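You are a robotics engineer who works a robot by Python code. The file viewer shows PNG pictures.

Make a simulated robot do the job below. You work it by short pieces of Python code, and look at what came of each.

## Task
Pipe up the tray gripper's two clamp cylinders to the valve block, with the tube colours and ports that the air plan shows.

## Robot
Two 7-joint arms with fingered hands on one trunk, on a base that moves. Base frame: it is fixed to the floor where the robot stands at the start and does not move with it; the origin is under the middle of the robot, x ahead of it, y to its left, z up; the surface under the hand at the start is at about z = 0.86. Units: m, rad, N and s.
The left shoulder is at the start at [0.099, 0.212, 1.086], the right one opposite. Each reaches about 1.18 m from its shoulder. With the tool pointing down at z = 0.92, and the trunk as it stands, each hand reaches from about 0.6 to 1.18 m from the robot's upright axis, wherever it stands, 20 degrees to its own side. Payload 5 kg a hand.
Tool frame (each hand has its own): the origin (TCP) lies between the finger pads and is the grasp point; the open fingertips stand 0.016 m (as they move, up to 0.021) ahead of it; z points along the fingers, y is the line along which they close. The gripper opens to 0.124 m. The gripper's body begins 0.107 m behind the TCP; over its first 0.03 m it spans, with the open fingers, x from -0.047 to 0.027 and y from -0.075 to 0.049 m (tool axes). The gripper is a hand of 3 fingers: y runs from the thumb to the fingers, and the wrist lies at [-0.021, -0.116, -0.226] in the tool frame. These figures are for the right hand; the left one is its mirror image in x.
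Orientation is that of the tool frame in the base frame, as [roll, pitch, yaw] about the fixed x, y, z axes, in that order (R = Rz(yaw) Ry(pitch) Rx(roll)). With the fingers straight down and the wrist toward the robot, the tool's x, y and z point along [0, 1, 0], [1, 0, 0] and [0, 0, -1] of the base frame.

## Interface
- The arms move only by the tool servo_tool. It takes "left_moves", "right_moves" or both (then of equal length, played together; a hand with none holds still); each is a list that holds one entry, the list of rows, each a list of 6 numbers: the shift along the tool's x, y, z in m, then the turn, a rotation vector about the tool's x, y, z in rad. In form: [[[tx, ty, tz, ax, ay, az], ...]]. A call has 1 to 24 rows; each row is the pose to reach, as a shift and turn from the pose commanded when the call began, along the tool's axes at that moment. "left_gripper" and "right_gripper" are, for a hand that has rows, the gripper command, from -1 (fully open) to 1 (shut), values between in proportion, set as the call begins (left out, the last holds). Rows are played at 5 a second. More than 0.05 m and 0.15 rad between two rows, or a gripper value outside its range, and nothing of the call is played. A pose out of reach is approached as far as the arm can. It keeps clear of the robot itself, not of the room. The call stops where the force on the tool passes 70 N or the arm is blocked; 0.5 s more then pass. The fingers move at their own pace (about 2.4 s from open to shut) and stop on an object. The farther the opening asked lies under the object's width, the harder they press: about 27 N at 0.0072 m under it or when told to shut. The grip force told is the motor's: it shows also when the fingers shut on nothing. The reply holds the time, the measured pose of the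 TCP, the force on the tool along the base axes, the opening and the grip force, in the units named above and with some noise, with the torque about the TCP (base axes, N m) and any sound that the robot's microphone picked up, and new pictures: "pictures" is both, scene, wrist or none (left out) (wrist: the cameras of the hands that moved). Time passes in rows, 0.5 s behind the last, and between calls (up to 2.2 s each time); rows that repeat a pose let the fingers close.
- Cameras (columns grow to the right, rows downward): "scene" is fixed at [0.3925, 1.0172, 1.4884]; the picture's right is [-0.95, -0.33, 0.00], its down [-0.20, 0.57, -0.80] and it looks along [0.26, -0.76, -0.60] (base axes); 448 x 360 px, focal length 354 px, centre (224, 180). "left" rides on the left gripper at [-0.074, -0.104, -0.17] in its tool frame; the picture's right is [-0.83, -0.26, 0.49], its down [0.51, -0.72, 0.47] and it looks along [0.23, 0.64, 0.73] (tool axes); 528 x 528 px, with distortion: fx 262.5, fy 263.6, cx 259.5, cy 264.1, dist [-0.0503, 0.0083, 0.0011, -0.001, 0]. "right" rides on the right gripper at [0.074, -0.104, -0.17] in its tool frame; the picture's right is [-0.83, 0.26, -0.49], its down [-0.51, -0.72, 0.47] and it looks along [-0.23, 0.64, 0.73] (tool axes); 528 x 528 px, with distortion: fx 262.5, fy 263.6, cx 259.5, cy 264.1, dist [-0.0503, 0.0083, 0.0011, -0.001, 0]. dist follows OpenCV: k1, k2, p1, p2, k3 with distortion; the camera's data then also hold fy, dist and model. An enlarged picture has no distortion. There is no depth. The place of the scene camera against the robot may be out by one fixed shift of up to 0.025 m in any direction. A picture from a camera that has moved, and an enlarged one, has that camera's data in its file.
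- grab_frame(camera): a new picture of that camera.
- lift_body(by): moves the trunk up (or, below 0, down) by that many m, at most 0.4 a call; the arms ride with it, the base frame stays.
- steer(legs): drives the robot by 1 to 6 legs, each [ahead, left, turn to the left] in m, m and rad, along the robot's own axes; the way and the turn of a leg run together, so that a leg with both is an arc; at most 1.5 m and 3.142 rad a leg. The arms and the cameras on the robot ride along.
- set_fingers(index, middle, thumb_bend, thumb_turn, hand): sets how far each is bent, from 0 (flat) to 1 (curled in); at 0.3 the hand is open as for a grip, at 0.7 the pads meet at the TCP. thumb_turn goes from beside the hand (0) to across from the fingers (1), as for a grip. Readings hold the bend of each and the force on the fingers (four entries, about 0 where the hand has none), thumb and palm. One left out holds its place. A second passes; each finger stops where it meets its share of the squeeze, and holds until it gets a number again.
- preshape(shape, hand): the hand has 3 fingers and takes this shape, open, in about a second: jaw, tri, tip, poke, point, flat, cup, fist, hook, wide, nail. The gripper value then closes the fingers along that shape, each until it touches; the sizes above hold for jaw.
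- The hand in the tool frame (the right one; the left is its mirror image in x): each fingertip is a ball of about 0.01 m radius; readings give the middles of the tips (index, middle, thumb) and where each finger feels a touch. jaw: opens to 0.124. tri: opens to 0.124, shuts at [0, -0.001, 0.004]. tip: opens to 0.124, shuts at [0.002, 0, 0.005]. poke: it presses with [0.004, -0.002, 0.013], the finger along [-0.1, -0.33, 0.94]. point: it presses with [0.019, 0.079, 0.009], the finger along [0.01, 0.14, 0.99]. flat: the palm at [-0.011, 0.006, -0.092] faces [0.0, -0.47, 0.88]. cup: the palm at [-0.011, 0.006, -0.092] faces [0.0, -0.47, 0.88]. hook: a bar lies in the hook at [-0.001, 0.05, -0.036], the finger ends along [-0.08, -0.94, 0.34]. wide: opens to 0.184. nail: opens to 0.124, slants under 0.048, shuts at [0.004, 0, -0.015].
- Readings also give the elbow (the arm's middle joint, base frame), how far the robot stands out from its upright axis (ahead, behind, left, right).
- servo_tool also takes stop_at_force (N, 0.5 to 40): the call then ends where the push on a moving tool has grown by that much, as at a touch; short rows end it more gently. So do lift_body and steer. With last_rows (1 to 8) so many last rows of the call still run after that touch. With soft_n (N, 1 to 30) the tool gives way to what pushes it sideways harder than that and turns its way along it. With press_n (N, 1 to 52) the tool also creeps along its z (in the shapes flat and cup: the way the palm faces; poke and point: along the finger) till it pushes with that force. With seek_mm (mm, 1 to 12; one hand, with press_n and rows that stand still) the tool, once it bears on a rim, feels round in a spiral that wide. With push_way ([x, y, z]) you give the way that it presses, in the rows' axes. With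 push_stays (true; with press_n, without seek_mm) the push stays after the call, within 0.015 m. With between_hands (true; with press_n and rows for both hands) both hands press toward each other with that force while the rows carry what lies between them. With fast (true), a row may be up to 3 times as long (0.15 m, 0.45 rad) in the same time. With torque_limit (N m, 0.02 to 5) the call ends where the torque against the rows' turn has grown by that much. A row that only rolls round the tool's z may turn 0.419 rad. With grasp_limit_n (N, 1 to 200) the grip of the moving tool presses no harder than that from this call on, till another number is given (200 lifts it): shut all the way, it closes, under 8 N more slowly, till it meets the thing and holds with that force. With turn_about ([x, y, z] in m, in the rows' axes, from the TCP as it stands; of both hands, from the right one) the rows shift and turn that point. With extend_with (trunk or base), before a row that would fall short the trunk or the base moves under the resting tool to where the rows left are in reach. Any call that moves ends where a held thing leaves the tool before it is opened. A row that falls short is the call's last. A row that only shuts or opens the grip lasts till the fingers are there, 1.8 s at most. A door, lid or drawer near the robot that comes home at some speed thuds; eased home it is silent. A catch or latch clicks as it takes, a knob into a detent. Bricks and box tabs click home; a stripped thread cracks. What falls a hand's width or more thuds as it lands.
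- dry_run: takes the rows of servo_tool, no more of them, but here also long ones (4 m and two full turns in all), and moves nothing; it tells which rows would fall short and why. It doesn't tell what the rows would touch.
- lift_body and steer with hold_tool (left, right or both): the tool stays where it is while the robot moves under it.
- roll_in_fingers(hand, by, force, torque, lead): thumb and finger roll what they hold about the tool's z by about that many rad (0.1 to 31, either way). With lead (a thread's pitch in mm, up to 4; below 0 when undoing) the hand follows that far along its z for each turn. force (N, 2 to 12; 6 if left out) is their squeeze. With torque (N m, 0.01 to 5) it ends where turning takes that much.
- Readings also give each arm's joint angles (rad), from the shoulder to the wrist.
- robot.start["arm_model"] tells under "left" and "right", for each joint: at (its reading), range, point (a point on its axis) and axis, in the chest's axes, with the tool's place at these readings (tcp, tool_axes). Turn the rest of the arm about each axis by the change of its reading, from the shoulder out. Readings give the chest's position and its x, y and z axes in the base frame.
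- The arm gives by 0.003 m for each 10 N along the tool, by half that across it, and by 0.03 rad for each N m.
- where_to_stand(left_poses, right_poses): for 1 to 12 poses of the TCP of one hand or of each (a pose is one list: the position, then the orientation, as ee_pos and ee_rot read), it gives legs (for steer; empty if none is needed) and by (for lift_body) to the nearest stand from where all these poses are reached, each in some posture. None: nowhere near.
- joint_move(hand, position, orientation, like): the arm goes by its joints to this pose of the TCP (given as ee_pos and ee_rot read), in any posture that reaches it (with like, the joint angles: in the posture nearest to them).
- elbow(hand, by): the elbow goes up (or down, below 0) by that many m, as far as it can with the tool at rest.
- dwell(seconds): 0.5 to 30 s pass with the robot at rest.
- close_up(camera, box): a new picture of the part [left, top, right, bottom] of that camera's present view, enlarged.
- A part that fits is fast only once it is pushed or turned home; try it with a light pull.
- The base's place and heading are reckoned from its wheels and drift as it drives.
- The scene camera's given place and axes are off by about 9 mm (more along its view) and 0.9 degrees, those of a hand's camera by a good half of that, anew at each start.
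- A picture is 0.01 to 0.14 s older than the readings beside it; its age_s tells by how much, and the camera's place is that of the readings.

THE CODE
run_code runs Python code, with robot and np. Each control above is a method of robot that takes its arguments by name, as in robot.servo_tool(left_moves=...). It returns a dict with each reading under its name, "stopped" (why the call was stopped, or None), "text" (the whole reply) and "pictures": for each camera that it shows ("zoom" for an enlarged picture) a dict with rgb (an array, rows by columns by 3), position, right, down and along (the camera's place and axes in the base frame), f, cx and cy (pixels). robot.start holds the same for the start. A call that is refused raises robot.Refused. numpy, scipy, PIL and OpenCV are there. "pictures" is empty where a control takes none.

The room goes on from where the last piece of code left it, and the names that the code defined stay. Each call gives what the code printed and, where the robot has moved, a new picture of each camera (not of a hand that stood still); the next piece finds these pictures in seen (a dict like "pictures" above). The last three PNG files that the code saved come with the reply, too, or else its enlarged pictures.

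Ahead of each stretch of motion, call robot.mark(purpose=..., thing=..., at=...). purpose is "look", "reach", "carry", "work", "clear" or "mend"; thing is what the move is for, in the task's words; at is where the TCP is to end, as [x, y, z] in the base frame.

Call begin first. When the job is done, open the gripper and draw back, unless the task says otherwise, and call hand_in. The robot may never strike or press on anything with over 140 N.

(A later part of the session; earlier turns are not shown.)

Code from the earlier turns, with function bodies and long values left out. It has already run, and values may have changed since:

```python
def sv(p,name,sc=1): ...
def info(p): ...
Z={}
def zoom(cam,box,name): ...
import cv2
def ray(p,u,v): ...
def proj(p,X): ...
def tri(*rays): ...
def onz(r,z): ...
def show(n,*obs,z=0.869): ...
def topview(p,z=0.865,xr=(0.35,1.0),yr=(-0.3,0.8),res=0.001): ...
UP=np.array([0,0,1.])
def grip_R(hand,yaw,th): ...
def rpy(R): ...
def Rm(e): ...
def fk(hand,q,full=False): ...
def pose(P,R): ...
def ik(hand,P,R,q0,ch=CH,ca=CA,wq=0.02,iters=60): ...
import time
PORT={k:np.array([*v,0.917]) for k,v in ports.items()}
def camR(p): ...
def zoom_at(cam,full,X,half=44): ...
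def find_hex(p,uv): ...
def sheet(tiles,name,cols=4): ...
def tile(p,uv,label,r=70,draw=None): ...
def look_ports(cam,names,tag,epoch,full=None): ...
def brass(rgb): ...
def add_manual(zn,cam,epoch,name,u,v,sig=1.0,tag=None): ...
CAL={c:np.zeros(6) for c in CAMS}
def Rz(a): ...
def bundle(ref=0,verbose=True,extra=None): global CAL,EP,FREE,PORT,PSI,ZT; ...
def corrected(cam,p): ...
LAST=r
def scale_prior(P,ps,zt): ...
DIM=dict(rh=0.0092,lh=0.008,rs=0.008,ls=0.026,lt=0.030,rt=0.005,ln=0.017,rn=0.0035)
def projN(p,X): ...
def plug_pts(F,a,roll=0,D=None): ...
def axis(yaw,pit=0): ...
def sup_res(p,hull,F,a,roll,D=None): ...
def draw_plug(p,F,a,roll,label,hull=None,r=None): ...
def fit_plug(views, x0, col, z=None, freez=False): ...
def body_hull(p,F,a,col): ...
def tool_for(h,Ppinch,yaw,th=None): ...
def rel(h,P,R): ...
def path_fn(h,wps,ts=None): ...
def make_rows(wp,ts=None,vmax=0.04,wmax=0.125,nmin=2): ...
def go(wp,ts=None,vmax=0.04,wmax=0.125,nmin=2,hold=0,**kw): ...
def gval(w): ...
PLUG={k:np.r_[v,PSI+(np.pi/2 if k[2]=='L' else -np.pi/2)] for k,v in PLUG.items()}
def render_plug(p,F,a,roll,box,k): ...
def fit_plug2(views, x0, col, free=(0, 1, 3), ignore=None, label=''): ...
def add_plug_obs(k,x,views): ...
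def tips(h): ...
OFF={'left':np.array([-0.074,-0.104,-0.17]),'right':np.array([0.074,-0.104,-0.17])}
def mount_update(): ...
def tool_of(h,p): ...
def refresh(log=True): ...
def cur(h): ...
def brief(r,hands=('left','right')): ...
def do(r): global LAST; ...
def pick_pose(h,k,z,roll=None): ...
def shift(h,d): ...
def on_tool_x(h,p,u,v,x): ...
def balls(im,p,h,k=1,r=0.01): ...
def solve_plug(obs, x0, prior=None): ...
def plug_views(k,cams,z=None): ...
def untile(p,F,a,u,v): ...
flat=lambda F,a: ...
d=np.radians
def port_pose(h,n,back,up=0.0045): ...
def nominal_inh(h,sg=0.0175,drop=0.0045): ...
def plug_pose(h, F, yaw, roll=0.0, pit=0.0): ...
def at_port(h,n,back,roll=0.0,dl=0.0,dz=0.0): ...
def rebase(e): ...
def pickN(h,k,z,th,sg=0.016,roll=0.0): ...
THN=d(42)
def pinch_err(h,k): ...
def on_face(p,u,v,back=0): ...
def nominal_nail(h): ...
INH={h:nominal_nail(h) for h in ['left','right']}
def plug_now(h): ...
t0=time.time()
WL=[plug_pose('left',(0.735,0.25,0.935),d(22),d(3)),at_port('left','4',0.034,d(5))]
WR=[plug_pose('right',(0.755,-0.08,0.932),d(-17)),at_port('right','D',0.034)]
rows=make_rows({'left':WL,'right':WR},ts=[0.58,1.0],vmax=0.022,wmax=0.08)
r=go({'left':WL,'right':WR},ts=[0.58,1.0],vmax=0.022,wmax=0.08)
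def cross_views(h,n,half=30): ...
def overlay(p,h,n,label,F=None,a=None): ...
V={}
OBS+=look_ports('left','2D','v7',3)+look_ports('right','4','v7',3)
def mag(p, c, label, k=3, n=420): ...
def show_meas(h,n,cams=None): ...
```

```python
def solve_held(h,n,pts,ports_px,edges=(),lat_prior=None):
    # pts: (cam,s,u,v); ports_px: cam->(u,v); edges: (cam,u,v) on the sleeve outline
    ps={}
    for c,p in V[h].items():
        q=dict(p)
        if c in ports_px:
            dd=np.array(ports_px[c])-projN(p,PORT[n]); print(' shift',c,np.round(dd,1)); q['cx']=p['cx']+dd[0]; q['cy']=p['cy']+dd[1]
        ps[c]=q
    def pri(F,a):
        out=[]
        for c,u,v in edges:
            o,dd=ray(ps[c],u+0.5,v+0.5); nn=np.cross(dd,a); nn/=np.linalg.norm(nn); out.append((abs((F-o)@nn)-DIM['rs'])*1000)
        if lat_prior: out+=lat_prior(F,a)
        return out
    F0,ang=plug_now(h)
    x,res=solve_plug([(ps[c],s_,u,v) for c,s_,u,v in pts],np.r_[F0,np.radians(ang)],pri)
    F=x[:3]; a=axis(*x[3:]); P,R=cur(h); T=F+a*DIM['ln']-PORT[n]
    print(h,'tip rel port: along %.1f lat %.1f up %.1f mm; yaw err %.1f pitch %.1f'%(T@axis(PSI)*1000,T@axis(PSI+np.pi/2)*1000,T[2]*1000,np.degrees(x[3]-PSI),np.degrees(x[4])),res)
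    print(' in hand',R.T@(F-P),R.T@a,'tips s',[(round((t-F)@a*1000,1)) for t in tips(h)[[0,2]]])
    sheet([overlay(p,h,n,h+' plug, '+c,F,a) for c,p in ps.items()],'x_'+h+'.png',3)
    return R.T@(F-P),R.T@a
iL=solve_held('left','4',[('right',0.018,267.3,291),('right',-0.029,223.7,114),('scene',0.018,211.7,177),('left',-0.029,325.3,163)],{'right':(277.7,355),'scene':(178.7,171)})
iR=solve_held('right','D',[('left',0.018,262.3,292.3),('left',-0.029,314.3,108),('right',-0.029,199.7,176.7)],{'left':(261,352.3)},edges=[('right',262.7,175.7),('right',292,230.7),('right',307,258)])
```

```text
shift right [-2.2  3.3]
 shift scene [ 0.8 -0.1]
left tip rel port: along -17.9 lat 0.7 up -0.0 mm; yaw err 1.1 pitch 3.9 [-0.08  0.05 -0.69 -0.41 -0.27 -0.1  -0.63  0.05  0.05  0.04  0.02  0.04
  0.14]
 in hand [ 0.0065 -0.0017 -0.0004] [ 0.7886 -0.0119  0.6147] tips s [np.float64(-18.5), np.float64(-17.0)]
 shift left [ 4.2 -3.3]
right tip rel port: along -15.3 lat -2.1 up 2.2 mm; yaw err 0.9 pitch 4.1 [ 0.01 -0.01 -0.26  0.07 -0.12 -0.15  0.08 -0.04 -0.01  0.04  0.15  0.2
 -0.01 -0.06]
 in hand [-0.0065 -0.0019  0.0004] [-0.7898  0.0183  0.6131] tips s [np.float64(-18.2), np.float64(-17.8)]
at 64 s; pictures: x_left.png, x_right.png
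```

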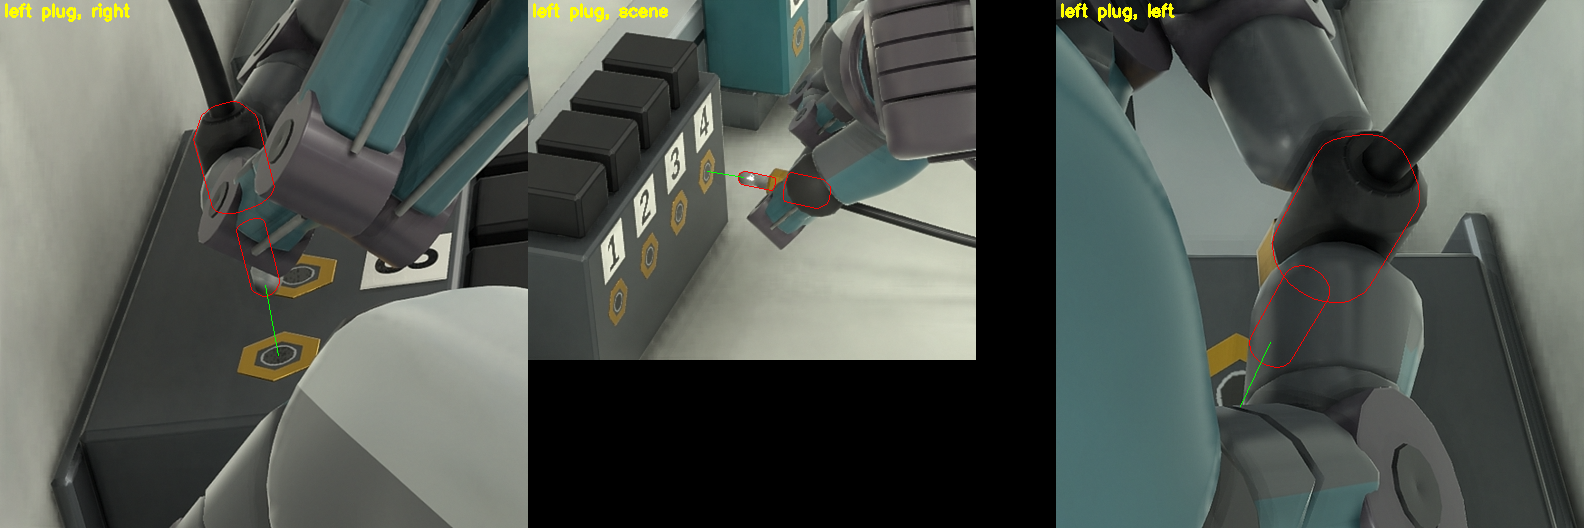

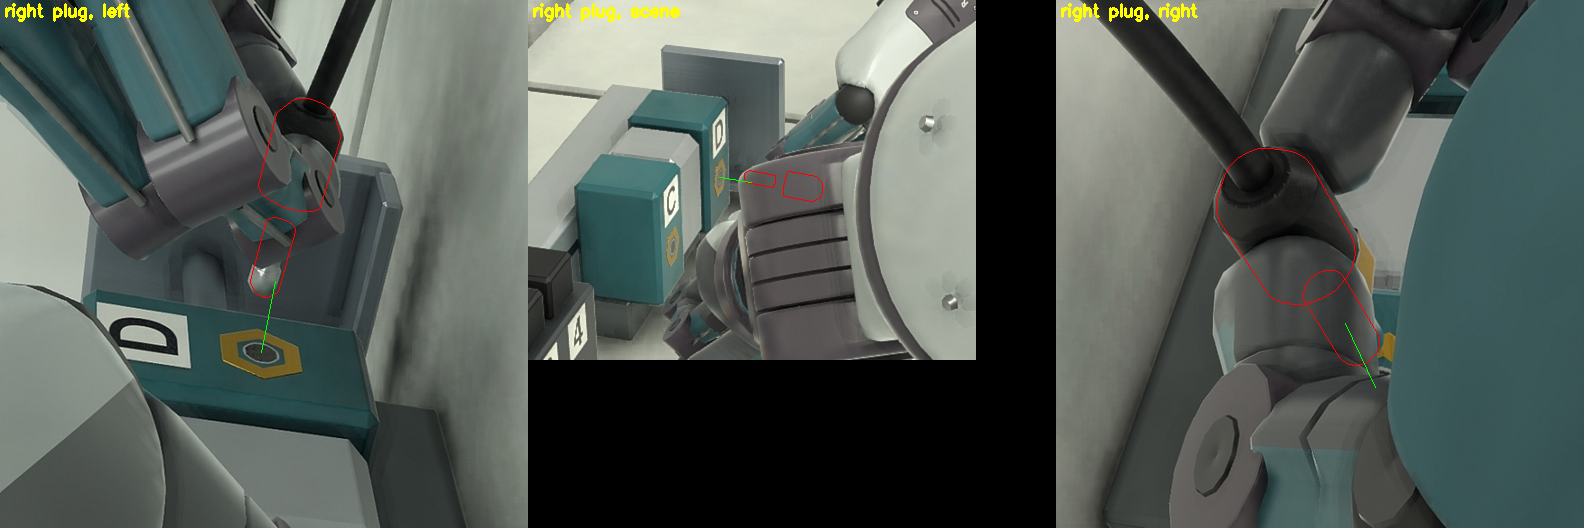

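```python
INH['left']=iL; INH['right']=iR
def tip_pose(h,n,gap,roll=0.0,pit=0.0,dl=0.0,dz=0.0):
    # nipple tip 'gap' in front of the face (negative: inside)
    T=PORT[n]-axis(PSI)*gap+axis(PSI+np.pi/2)*dl+UP*dz
    return plug_pose(h,T-axis(PSI,pit)*DIM['ln'],PSI,roll,pit)
def tip_err(h,n):
    P,R=cur(h); a=R@INH[h][1]; T=P+R@INH[h][0]+a*DIM['ln']-PORT[n]
    e=np.array([T@axis(PSI),T@axis(PSI+np.pi/2),T[2]])*1000
    print('  tip',h,n,'along %.1f lat %.1f up %.1f'%tuple(e),'yaw %.1f pitch %.1f'%(np.degrees(np.arctan2(a[1],a[0])-PSI),np.degrees(np.arcsin(a[2]))),'fingers',LAST[h+'_fingertips'][0],LAST[h+'_fingertips'][2]); return e
robot.mark(purpose='work',thing='black tube plugs into ports D and 4',at=[float(v) for v in tip_pose('right','D',-0.018)[0]])
r=go({'left':[tip_pose('left','4',0.003,d(7),d(1.5))],'right':[tip_pose('right','D',0.003,0,d(1.5))]},vmax=0.005,hold=1)
tip_err('left','4'); tip_err('right','D')
for h,n in [('left','4'),('right','D')]:
    V[h]=cross_views(h,n); sheet([overlay(p,h,n,h+' plug, '+c+' cam') for c,p in V[h].items()],'x_'+h+'.png',3)
```

```text
t 65.4 stopped None
  left [0.781  0.1704 0.9095] F [-0.1, -0.6, 0.1] T [0.02, -0.02, -0.01] w 0.0087 gf 9.5 ff [8.9, 0.1, 0.0, 0.1, 9.0, 0.0] q [-0.4   2.56  0.66  1.5   0.22  0.27  0.9 ]
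  right [ 0.7942 -0.0642  0.9109] F [-0.5, 0.1, -0.4] T [0.01, -0.01, 0.01] w 0.0085 gf 9.8 ff [9.5, 0.1, 0.0, 0.1, 9.5, 0.0] q [ 2.22  0.69 -1.59  1.42  1.82 -0.69 -1.24]
  err left [ 1.9 -0.2  0.2] [ 2.9 -4.   2.9] rows 5
  err right [ 0.6 -0.1  1.1] [-0.9 -1.5  2. ] rows 5
  tip left 4 along -1.1 lat -0.2 up 0.3 yaw 0.2 pitch 1.7 fingers [-0.0063, 0.0138, -0.0138] [-0.0033, -0.0183, -0.0158]
  tip right D along -2.4 lat -0.1 up 1.1 yaw 0.1 pitch 1.6 fingers [0.0059, 0.0135, -0.0137] [0.0026, -0.0168, -0.0164]
at 65 s; pictures: scene, right, left, x_left.png, x_right.png
```

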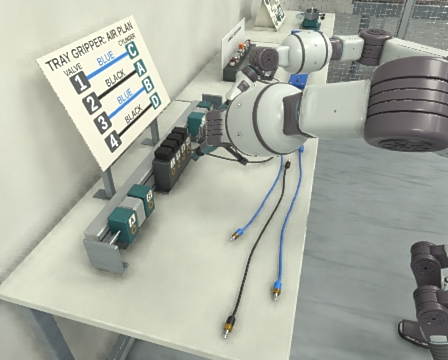

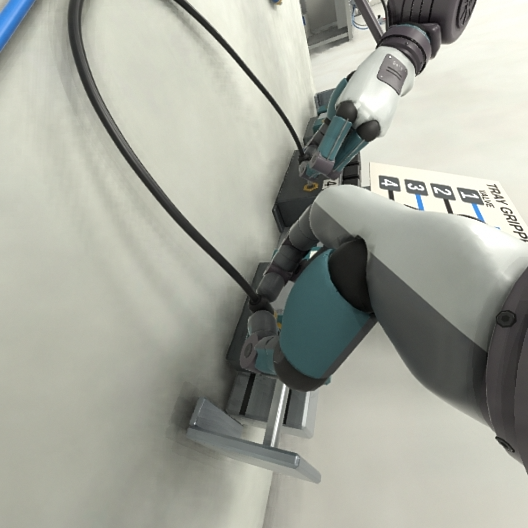

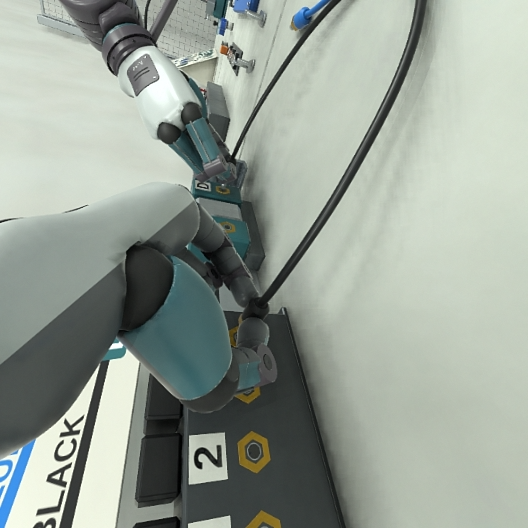

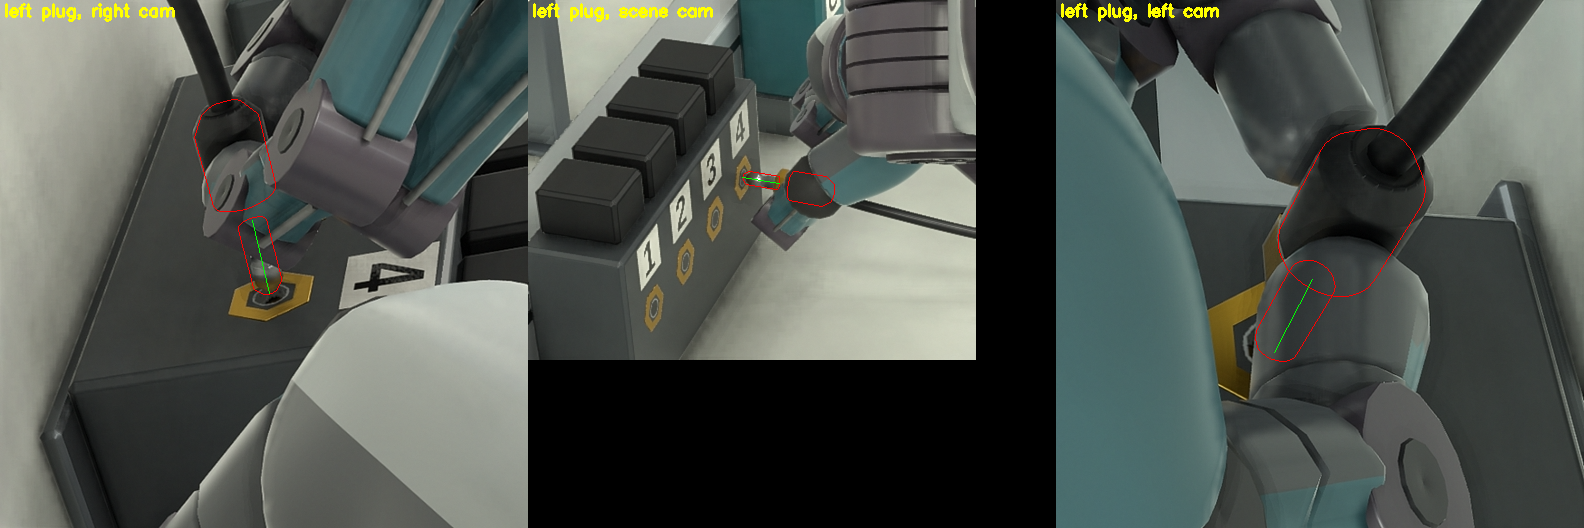

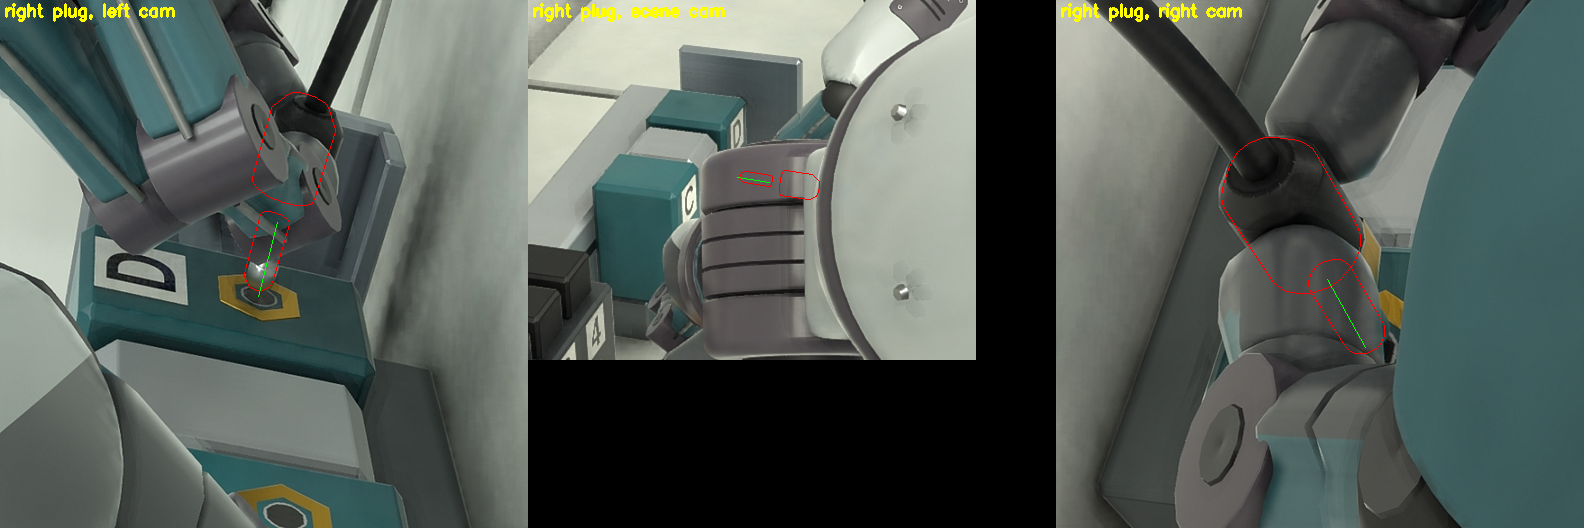

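```python
def hand_fp(h):
    print('  F along %.1f lat %.1f up %.1f'%(np.array(LAST[h+'_ft_force'])@axis(PSI),np.array(LAST[h+'_ft_force'])@axis(PSI+np.pi/2),LAST[h+'_ft_force'][2]))
r=go({'right':[tip_pose('right','D',0.0,0,d(1.2)),tip_pose('right','D',-0.018,0,d(0.5))]},ts=[0.2,1.0],vmax=0.0025,stop_at_force=5)
tip_err('right','D'); hand_fp('right')
V['right']=cross_views('right','D'); sheet([overlay(p,'right','D',c+' cam') for c,p in V['right'].items() if c!='scene'],'x_right.png',2)
```

```text
t 67.7 stopped stopped in row 9 (right hand): the force on the tool changed by as much as was asked; the commanded pose now lies on the row's line, as far along as the tool got
  left [0.7807 0.1701 0.9096] F [0.7, 0.0, 0.4] T [0.05, -0.03, -0.01] w 0.0087 gf 9.7 ff [8.9, 0.0, 0.0, 0.0, 9.1, 0.0] q [-0.41  2.56  0.66  1.5   0.22  0.27  0.9 ]
  right [ 0.8031 -0.0626  0.9092] F [-1.0, -3.2, -0.1] T [0.03, 0.02, -0.05] w 0.0082 gf 16.5 ff [12.9, 0.0, 0.1, 0.0, 15.8, 0.0] q [ 2.21  0.66 -1.58  1.37  1.85 -0.71 -1.26]
  err right [-11.4   0.1  -1. ] [ 4.2  0.2 -1. ] rows 12
  tip right D along 6.6 lat 0.8 up -1.0 yaw -0.1 pitch 0.5 fingers [0.0057, 0.0128, -0.0142] [0.0038, -0.0187, -0.0154]
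  F along -1.2 lat -3.1 up -0.1
at 68 s; pictures: scene, right, x_right.png
```

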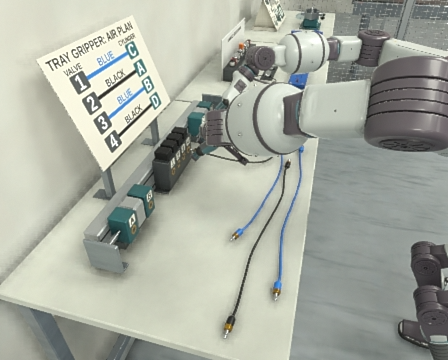

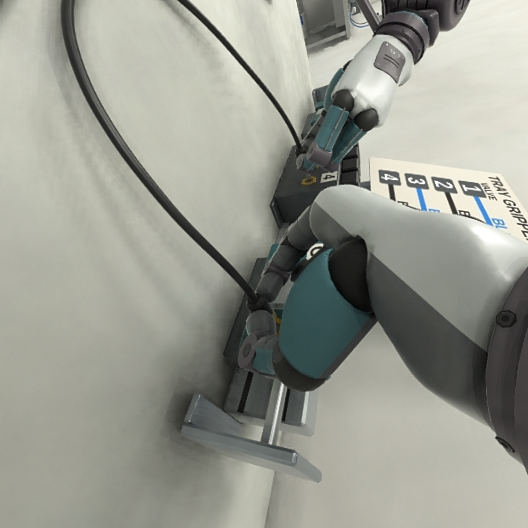

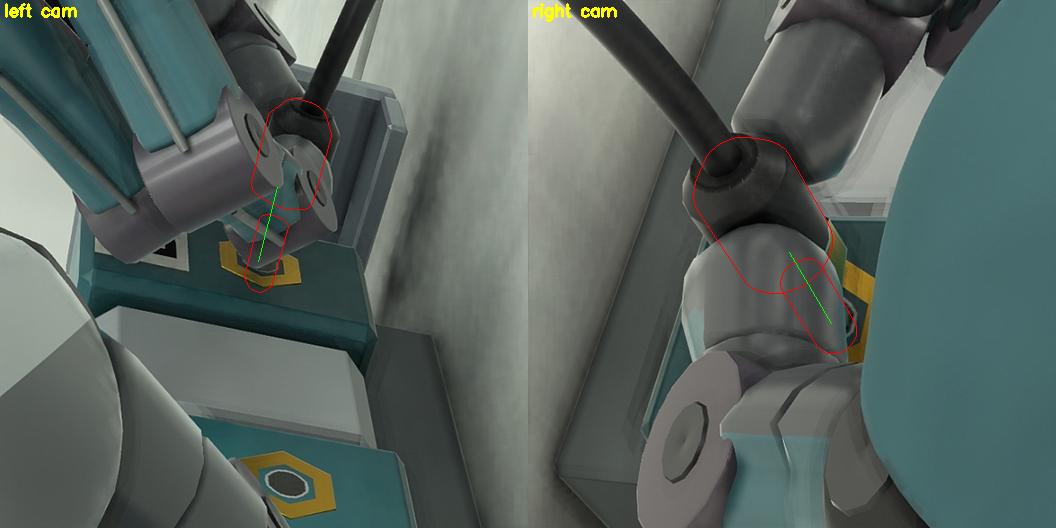

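```python
def press(h,n,force,rows=8,dl=0.0,dz=0.0,**kw):
    P,R=cur(h); way=R.T@axis(PSI); sh=R.T@(axis(PSI+np.pi/2)*dl+UP*dz)
    rr=[[float(v) for v in sh]+[0,0,0]]*rows
    r=do(robot.servo_tool(**{h+'_moves':[rr]},press_n=force,push_way=[float(v) for v in way],**kw)); tip_err(h,n); hand_fp(h); return r
r=press('right','D',14,dl=-0.001,dz=0.0003)
V['right']=cross_views('right','D'); sheet([overlay(p,'right','D',c+' cam') for c,p in V['right'].items() if c!='scene'],'x_right.png',2)
```

```text
t 69.5 stopped None
  left [0.7802 0.1706 0.9099] F [0.4, 0.9, 0.1] T [0.0, -0.02, -0.02] w 0.0087 gf 10.2 ff [9.1, 0.0, 0.0, 0.0, 8.9, 0.1] q [-0.41  2.56  0.66  1.5   0.22  0.27  0.9 ]
  right [ 0.8086 -0.0629  0.9105] F [-10.8, -3.1, 0.0] T [-0.03, -0.03, -0.02] w 0.0084 gf 21.8 ff [20.2, 0.1, 0.1, 0.1, 23.4, 0.1] q [ 2.2   0.65 -1.56  1.34  1.86 -0.72 -1.28]
  tip right D along 12.1 lat 0.3 up 0.3 yaw 0.2 pitch 0.5 fingers [0.0055, 0.0127, -0.0152] [0.0048, -0.0185, -0.0164]
  F along -11.0 lat -2.4 up 0.0
at 69 s; pictures: scene, right, x_right.png
```

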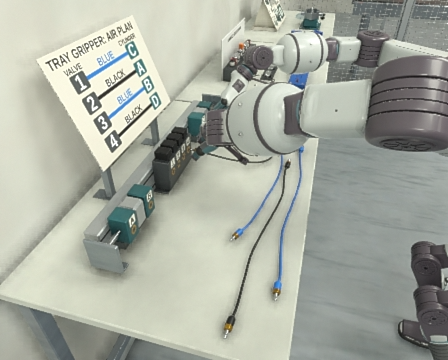

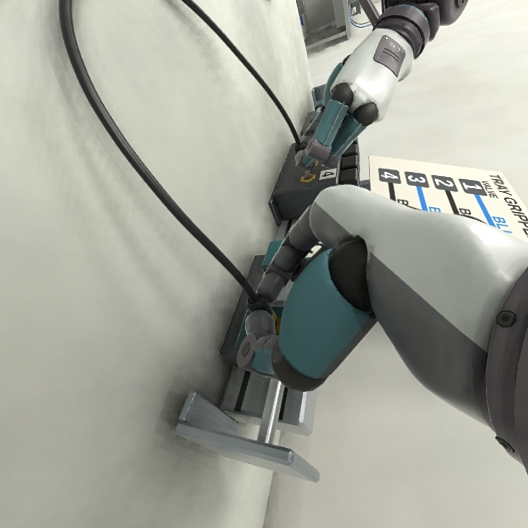

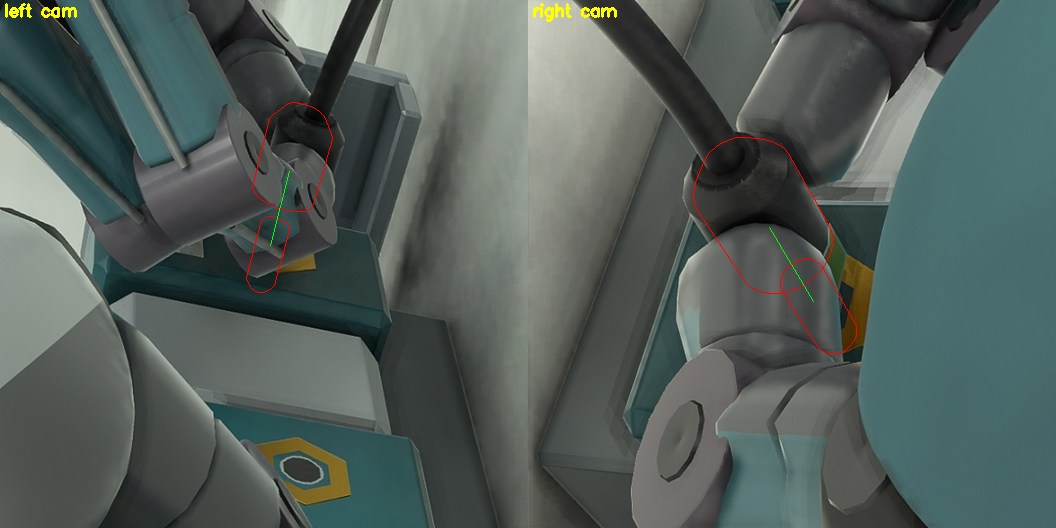

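```python
r=press('right','D',22,dl=-0.0005,grasp_limit_n=200)
V['right']=cross_views('right','D'); sheet([overlay(p,'right','D',c+' cam') for c,p in V['right'].items() if c!='scene'],'x_right.png',2)
```

```text
t 71.2 stopped None
  left [0.7797 0.17   0.9115] F [-0.1, 0.5, -0.1] T [0.0, -0.05, 0.02] w 0.0087 gf 9.8 ff [8.8, 0.0, 0.1, 0.0, 9.0, 0.0] q [-0.41  2.56  0.66  1.5   0.22  0.27  0.9 ]
  right [ 0.8147 -0.0615  0.9095] F [-19.4, -3.4, -0.2] T [-0.01, -0.07, -0.04] w 0.009 gf 26.8 ff [28.0, 0.1, 0.0, 0.0, 29.2, 0.0] q [ 2.2   0.63 -1.55  1.31  1.87 -0.73 -1.31]
  > heard: snap
  tip right D along 18.3 lat 1.3 up -0.8 yaw 0.2 pitch 0.4 fingers [0.0055, 0.0127, -0.0152] [0.0048, -0.0185, -0.0164]
  F along -19.6 lat -2.1 up -0.2
at 71 s; pictures: scene, right, x_right.png
```

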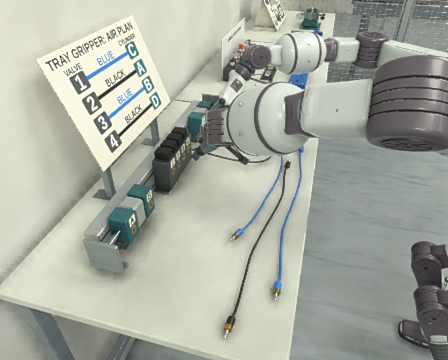

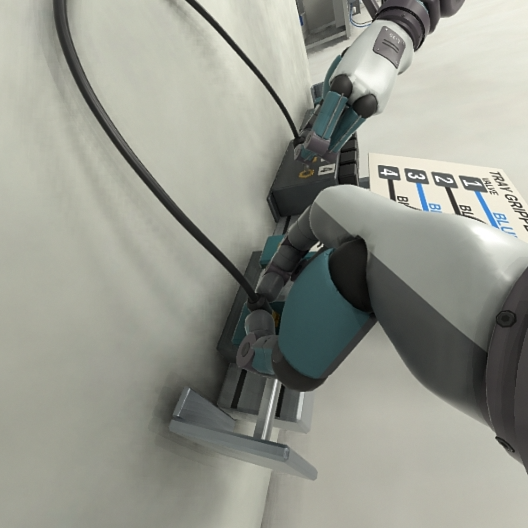

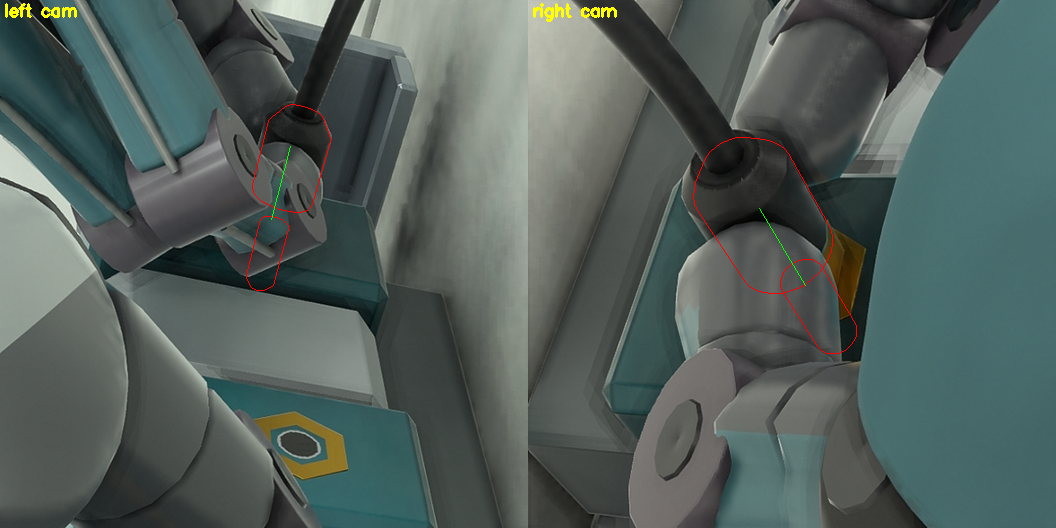

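```python
def pull(h,n,force=6,rows=6):
    P,R=cur(h); way=-(R.T@axis(PSI))
    r=do(robot.servo_tool(**{h+'_moves':[[[0.0]*6]*rows]},press_n=force,push_way=[float(v) for v in way])); tip_err(h,n); hand_fp(h); return r
robot.mark(purpose='work',thing='black tube plug in port D (pull test)',at=[float(v) for v in cur('right')[0]])
r=pull('right','D')
tip_err('left','4')
```

```text
t 72.7 stopped None
  left [0.781  0.171  0.9091] F [0.8, 0.1, -0.6] T [-0.03, -0.02, -0.04] w 0.0087 gf 9.8 ff [9.0, 0.0, 0.0, 0.0, 9.0, 0.1] q [-0.41  2.56  0.66  1.5   0.22  0.27  0.9 ]
  right [ 0.813  -0.0624  0.9099] F [8.8, -1.6, 2.3] T [0.06, 0.04, -0.02] w 0.0072 gf 26.9 ff [20.0, 0.0, 0.0, 0.0, 22.4, 0.1] q [ 2.2   0.65 -1.56  1.34  1.84 -0.72 -1.28]
  tip right D along 16.5 lat 0.3 up -0.3 yaw -0.2 pitch 0.6 fingers [0.0052, 0.013, -0.014] [0.0018, -0.0177, -0.0157]
  F along 8.7 lat -2.2 up 2.3
  tip left 4 along -1.0 lat 0.3 up -0.1 yaw 0.2 pitch 1.8 fingers [-0.0063, 0.0138, -0.0138] [-0.0033, -0.0183, -0.0158]
at 73 s; pictures: scene
```

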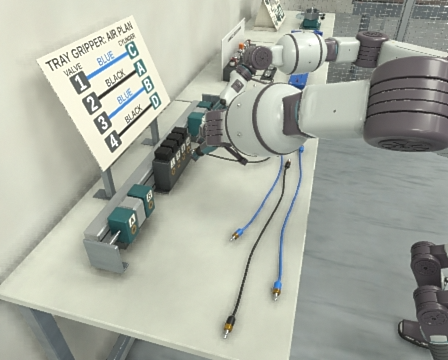

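```python
robot.mark(purpose='work',thing='black tube plug into port 4',at=[float(v) for v in tip_pose('left','4',-0.018,d(7))[0]])
wr=shift('right',axis(PSI)*0.0005)
r=go({'left':[tip_pose('left','4',-0.001,d(7),d(1.3)),tip_pose('left','4',-0.009,d(7),d(0.7))],'right':[wr,wr]},ts=[0.25,1.0],vmax=0.0025,stop_at_force=7,right_gripper=gval(0.028))
tip_err('left','4'); hand_fp('left')
V['left']=cross_views('left','4'); sheet([overlay(p,'left','4',c+' cam') for c,p in V['left'].items()],'x_left.png',3)
```

```text
t 75.2 stopped None
  left [0.7889 0.1715 0.9115] F [-4.2, -1.1, 0.1] T [0.0, 0.0, 0.06] w 0.0093 gf 22.0 ff [15.4, 0.0, 0.0, 0.1, 16.3, 0.0] q [-0.44  2.56  0.69  1.45  0.13  0.31  0.98]
  right [ 0.8101 -0.0633  0.9106] F [0.1, 0.8, 0.1] T [-0.05, -0.01, 0.0] w 0.0291 gf 0.1 ff [0.0, 0.0, 0.0, 0.0, 0.1, 0.0] q [ 2.19  0.65 -1.56  1.34  1.84 -0.72 -1.28]
  err left [-2.1  0.1  1.9] [-3.7  1.8 -3. ] rows 6
  err right [-3.5 -0.8  0.7] [-0.4 -1.   3.3] rows 6
  tip left 4 along 6.9 lat 0.2 up 1.9 yaw -0.2 pitch 0.6 fingers [-0.0063, 0.0138, -0.0138] [-0.0033, -0.0183, -0.0158]
  F along -4.3 lat -0.8 up 0.1
at 75 s; pictures: scene, right, left, x_left.png
```

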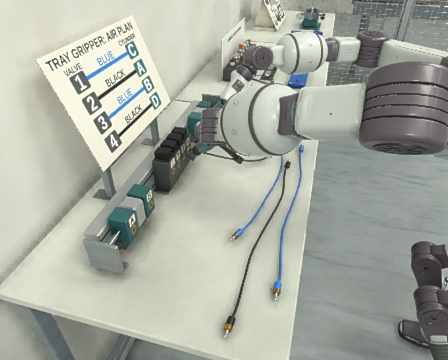

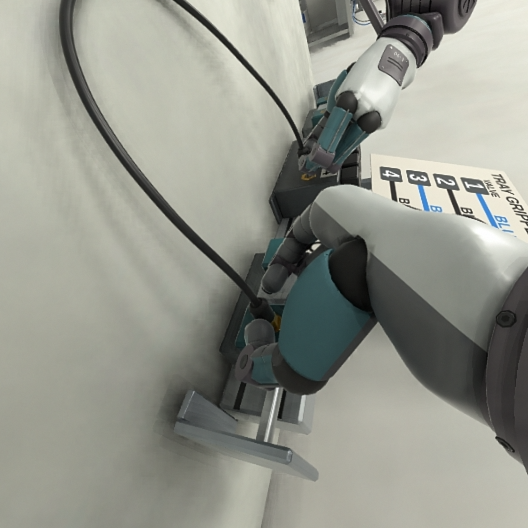

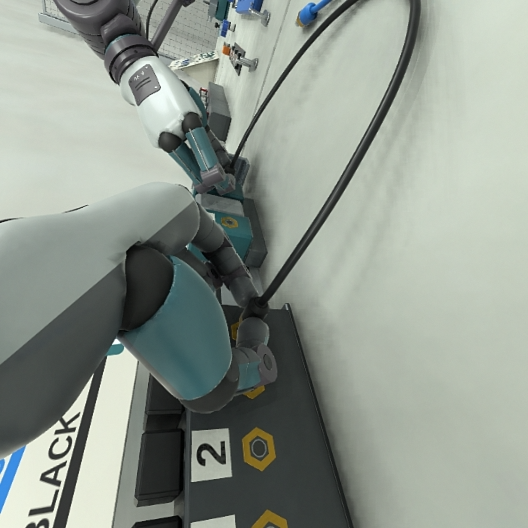

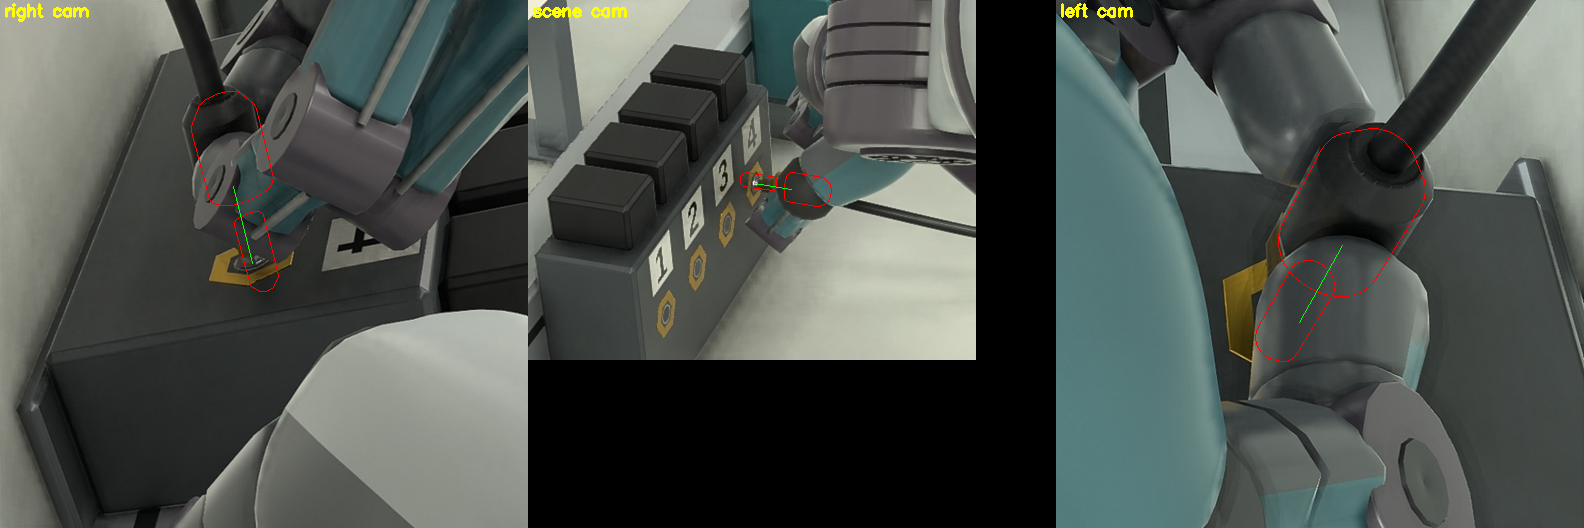

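```python
r=press('left','4',22,rows=9,dz=-0.0005,grasp_limit_n=200)
snapped='snap' in r['text']
if snapped:
    robot.mark(purpose='work',thing='black tube plug in port 4 (pull test)',at=[float(v) for v in cur('left')[0]])
    r=pull('left','4',5)
V['left']=cross_views('left','4'); sheet([overlay(p,'left','4',c+' cam') for c,p in V['left'].items()],'x_left.png',3)
```

```text
t 77.2 stopped None
  left [0.8023 0.1719 0.9106] F [-16.3, 2.4, -0.6] T [0.01, -0.06, 0.08] w 0.0094 gf 26.9 ff [24.7, 0.0, 0.0, 0.0, 28.1, 0.0] q [-0.47  2.58  0.71  1.4   0.09  0.34  1.02]
  right [ 0.8102 -0.0611  0.9117] F [-0.5, 0.2, 0.0] T [-0.01, -0.04, 0.02] w 0.0289 gf 0.1 ff [0.1, 0.1, 0.0, 0.0, 0.1, 0.0] q [ 2.19  0.65 -1.56  1.34  1.84 -0.72 -1.28]
  > heard: snap
  tip left 4 along 20.3 lat -0.3 up 1.0 yaw -0.3 pitch 0.6 fingers [-0.0069, 0.0135, -0.0133] [-0.0052, -0.0176, -0.0156]
  F along -16.1 lat 3.5 up -0.6
t 78.6 stopped None
  left [0.8006 0.1719 0.9101] F [6.6, 0.6, 0.7] T [-0.05, 0.04, 0.06] w 0.0075 gf 26.8 ff [20.7, 0.0, 0.0, 0.0, 21.0, 0.0] q [-0.46  2.57  0.71  1.42  0.09  0.32  1.02]
  right [ 0.8117 -0.063   0.9098] F [-0.2, -0.1, 0.2] T [-0.04, 0.0, 0.02] w 0.0289 gf 0.0 ff [0.1, 0.0, 0.0, 0.0, 0.0, 0.1] q [ 2.19  0.65 -1.56  1.34  1.84 -0.72 -1.28]
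  tip left 4 along 18.7 lat 0.0 up 0.5 yaw 0.3 pitch 0.7 fingers [-0.0059, 0.0137, -0.0151] [-0.0022, -0.0171, -0.0165]
  F along 6.6 lat 0.2 up 0.7
at 79 s; pictures: scene, left, x_left.png
```

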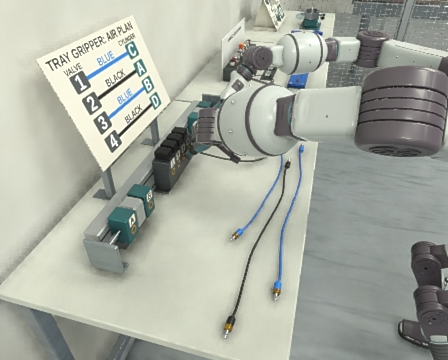

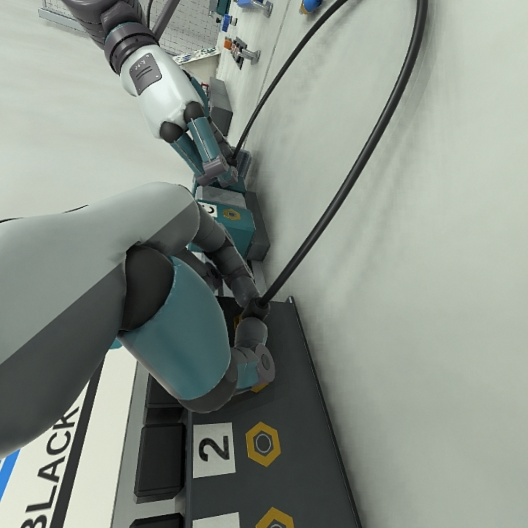

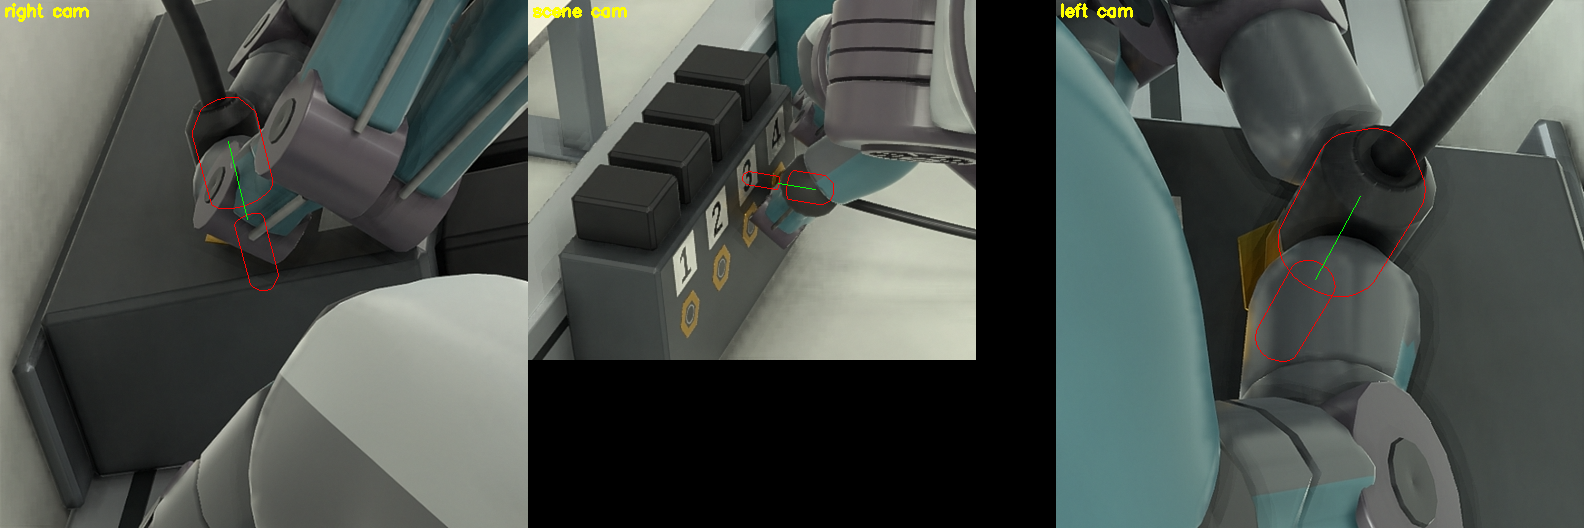

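```python
SC=robot.grab_frame(camera='scene')['pictures']['scene']
X=onz(ray(corrected('scene',SC),232,238),ZT); X2=onz(ray(corrected('scene',SC),241,231),ZT); print(X,X2)
PLUG['B1L']=np.r_[X[:2],np.arctan2(*(X-X2)[1::-1])]
tiles=[]
for k in ['B1L','K2L','B2L']:
    if k!='B1L': PLUG[k][:2]+= [0.001,-0.003]
    vs=plug_views(k,['scene']); x,c,t=fit_plug2(vs,[*PLUG[k],0,ZT,0],k[0],free=(0,1,2,3),label=k); print(k,x,np.degrees(x[2]),PLUG[k]); tiles+=t; PLUG[k]=x[:3].copy()
sheet(tiles,'fit.png',3)
p=zoom('left',[270,0,358,88],'b'); p=zoom('scene',[240,110,340,190],'a')
```

```text
[0.5735 0.4404 0.8672] [0.56   0.4105 0.8672]
B1L [ 0.5691  0.4348  1.2137 -0.0571  0.8672  0.    ] 69.538104774203 [0.5735 0.4404 1.1471]
K2L [0.5063 0.6687 1.5583 0.301  0.8672 0.    ] 89.28667870673479 [0.506  0.669  1.5725]
B2L [0.4374 0.5593 1.63   0.2906 0.8672 0.    ] 93.39406931349899 [0.4374 0.5599 1.6434]
at 79 s; pictures: fit.png, b.png, a.png
```

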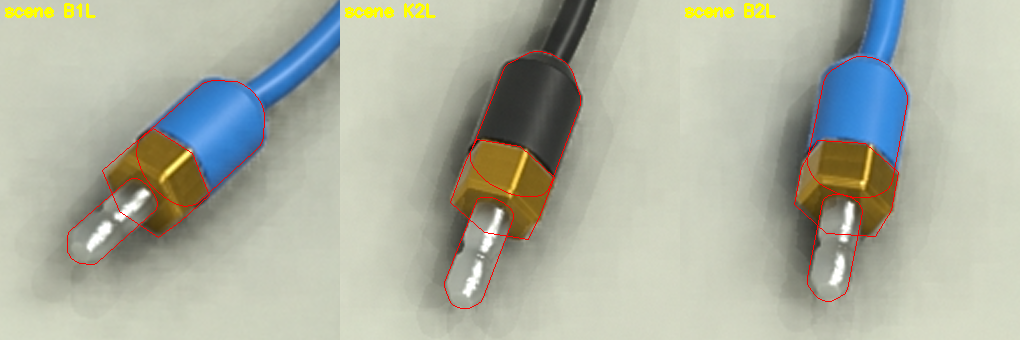

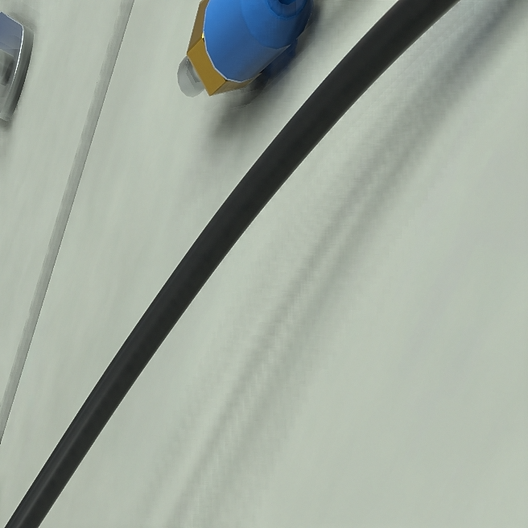

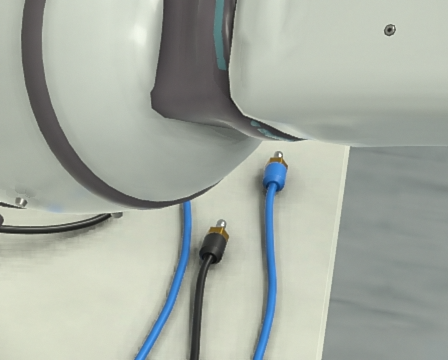

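```python
pb=corrected('left',Z['b']); X=onz(ray(pb,213,62),ZT); X2=onz(ray(pb,288,-5),ZT); print(X,X2)
PLUG['B1R']=np.r_[X[:2],d(-72)]
print(PLUG['B1R'])
def up_back(h,up,back): return shift(h,UP*up-axis(PSI)*back)
robot.mark(purpose='clear',thing='black tube 4 to D',at=[float(v) for v in up_back('left',0.05,0.02)[0]])
r=go({'left':[up_back('left',0,-0.0005)]},nmin=2,left_gripper=gval(0.027))
WL=[up_back('left',0.045,0.015),pickN('left','B1L',0.975,THN,0.015),pickN('left','B1L',0.905,THN,0.015,d(1))]
WL[1]=(0.45*WL[0][0]+0.55*WL[2][0]+UP*0.055,grip_R('left',d(45),THN))
WR=[up_back('right',0.045,0.015),None,pickN('right','B1R',0.915,THN,0.015,d(1))]
WR[1]=(0.45*WR[0][0]+0.55*WR[2][0]+UP*0.055,grip_R('right',d(-42),THN))
rows=make_rows({'left':WL,'right':WR},ts=[0.2,0.62,1.0],vmax=0.035,wmax=0.12)
for h in ['left','right']: print(len(rows[h+'_moves'][0]),robot.dry_run(**{h+'_moves':rows[h+'_moves']})['text'])
```

```text
[ 0.6199 -0.1492  0.8672] [ 0.6078 -0.1135  0.8672]
[ 0.6199 -0.1492 -1.2566]
t 80.7 stopped None
  left [0.7969 0.1702 0.9106] F [0.3, -1.0, 0.5] T [-0.04, 0.01, -0.01] w 0.028 gf 0.0 ff [0.0, 0.0, 0.1, 0.0, 0.0, 0.0] q [-0.47  2.56  0.72  1.43  0.05  0.31  1.05]
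  right [ 0.8114 -0.0628  0.9103] F [-0.2, -0.4, 0.3] T [-0.02, 0.01, -0.01] w 0.0289 gf 0.1 ff [0.0, 0.0, 0.1, 0.0, 0.0, 0.0] q [ 2.19  0.65 -1.56  1.34  1.84 -0.72 -1.28]
  err left [-4.2 -1.7  0.5] [-1.5  0.1 -1.8] rows 2
24 left hand would fall short: row 14, 15, 16, 17, 18, 19, 20, 21, 22, 23, 24 (row 14: joint 1, 7 at its end (1 is at the shoulder); short by 0.009 m and 0.035 rad; another posture of the arm reaches the last pose; with extend_with the robot looks for a place from which the rows are in reach)
left fingertips at the last pose, as now bent (base frame): [[0.589, 0.415, 0.905], [0.557, 0.409, 0.948], [0.544, 0.432, 0.907]]
24 every row is in reach
right fingertips at the last pose, as now bent (base frame): [[0.639, -0.127, 0.915], [0.606, -0.122, 0.957], [0.593, -0.142, 0.915]]
at 81 s; pictures: scene, left
```

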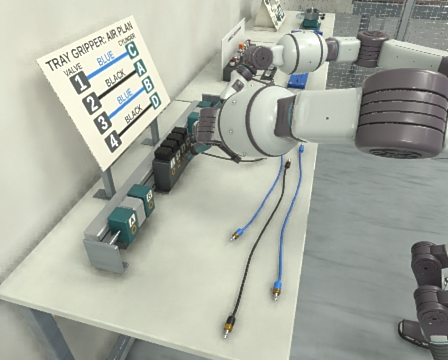

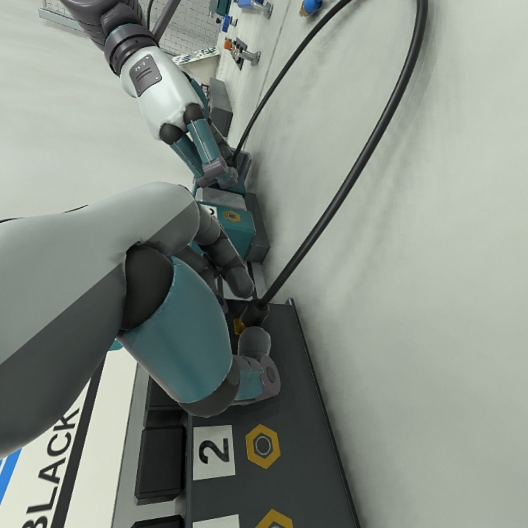

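```python
ch=np.array(LAST['chest position']); ca=np.array(LAST['chest axes']).T
def jpath(h,q0,q1,n=11):
    out=[]
    for u in np.linspace(0,1,n):
        q=np.array(q0)*(1-u)+np.array(q1)*u; P,R,pts,_=fk(h,q,True); P=ch+ca@P; R=ca@R
        cam=P+R@OFF[h]; out.append(np.r_[P,cam,ch+ca@pts[3],np.degrees(np.arccos(-R[2,2]))])
    return np.array(out)
q0,e,m,_=ik('left',*up_back('left',0.07,0.06),LAST['left_joint angles'],ch,ca); print('start',q0,e,m)
goal=pickN('left','B1L',0.95,THN,0.015,d(1))
for seed in ([2.3,0.8,-1.7,2.0,0.8,-1.7,1.0],[-0.3,2.3,0.7,1.9,0.85,-1.0,0.7]):
    q1,e,m,el=ik('left',*goal,seed,ch,ca); print('goal',q1,e,m,el)
    J=jpath('left',q0,q1); print(np.round(J,2))
```

```text
start [-0.3119  2.468   0.7344  1.6316 -0.2862  0.2763  1.4152] 3.693274598113456e-16 0.09763555714537464
goal [ 2.2513  1.225  -1.5735  2.1661  0.6893 -1.3706  0.4177] 1.7113211903682874e-16 0.3471371956498164 [0.1213 0.682  1.106 ]
[[ 0.74  0.17  0.98  0.57  0.27  1.05  0.26  0.52  1.3  39.33]
 [ 0.75  0.33  1.07  0.55  0.38  1.11  0.17  0.57  1.34 50.65]
 [ 0.73  0.48  1.14  0.51  0.48  1.14  0.08  0.62  1.35 59.3 ]
 [ 0.67  0.61  1.16  0.47  0.56  1.14  0.    0.66  1.33 63.65]
 [ 0.62  0.71  1.14  0.43  0.61  1.12 -0.06  0.69  1.28 63.13]
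 [ 0.58  0.75  1.09  0.41  0.62  1.07 -0.08  0.71  1.22 58.51]
 [ 0.56  0.74  1.02  0.41  0.59  1.03 -0.08  0.72  1.15 51.57]
 [ 0.57  0.68  0.97  0.42  0.53  1.   -0.05  0.72  1.1  44.45]
 [ 0.58  0.59  0.94  0.43  0.46  0.99  0.    0.72  1.07 39.24]
 [ 0.58  0.5   0.93  0.43  0.38  1.    0.06  0.7   1.08 37.91]
 [ 0.57  0.43  0.94  0.41  0.31  1.02  0.12  0.68  1.11 42.01]]
goal [-0.1563  2.0653  0.6879  2.1663  0.7611 -1.1375  0.6924] 2.433419152811973e-16 0.3469329364492526 [0.1194 0.6543 1.2513]
[[ 0.74  0.17  0.98  0.57  0.27  1.05  0.26  0.52  1.3  39.33]
 [ 0.74  0.18  1.    0.56  0.27  1.05  0.24  0.54  1.3  43.63]
 [ 0.75  0.19  1.01  0.55  0.27  1.05  0.23  0.55  1.3  47.01]
 [ 0.75  0.22  1.02  0.54  0.27  1.05  0.22  0.57  1.3  49.24]
 [ 0.74  0.25  1.02  0.53  0.27  1.04  0.2   0.58  1.29 50.22]
 [ 0.73  0.28  1.02  0.52  0.28  1.04  0.19  0.6   1.29 50.02]
 [ 0.72  0.31  1.01  0.51  0.28  1.04  0.18  0.61  1.28 48.8 ]
 [ 0.69  0.35  1.    0.49  0.29  1.03  0.16  0.62  1.27 46.88]
 [ 0.66  0.38  0.98  0.47  0.3   1.03  0.15  0.63  1.27 44.72]
 [ 0.62  0.41  0.96  0.44  0.3   1.02  0.13  0.64  1.26 42.88]
 [ 0.57  0.43  0.94  0.41  0.31  1.02  0.12  0.65  1.25 42.01]]
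at 81 s; pictures: none, as the robot has not moved
```

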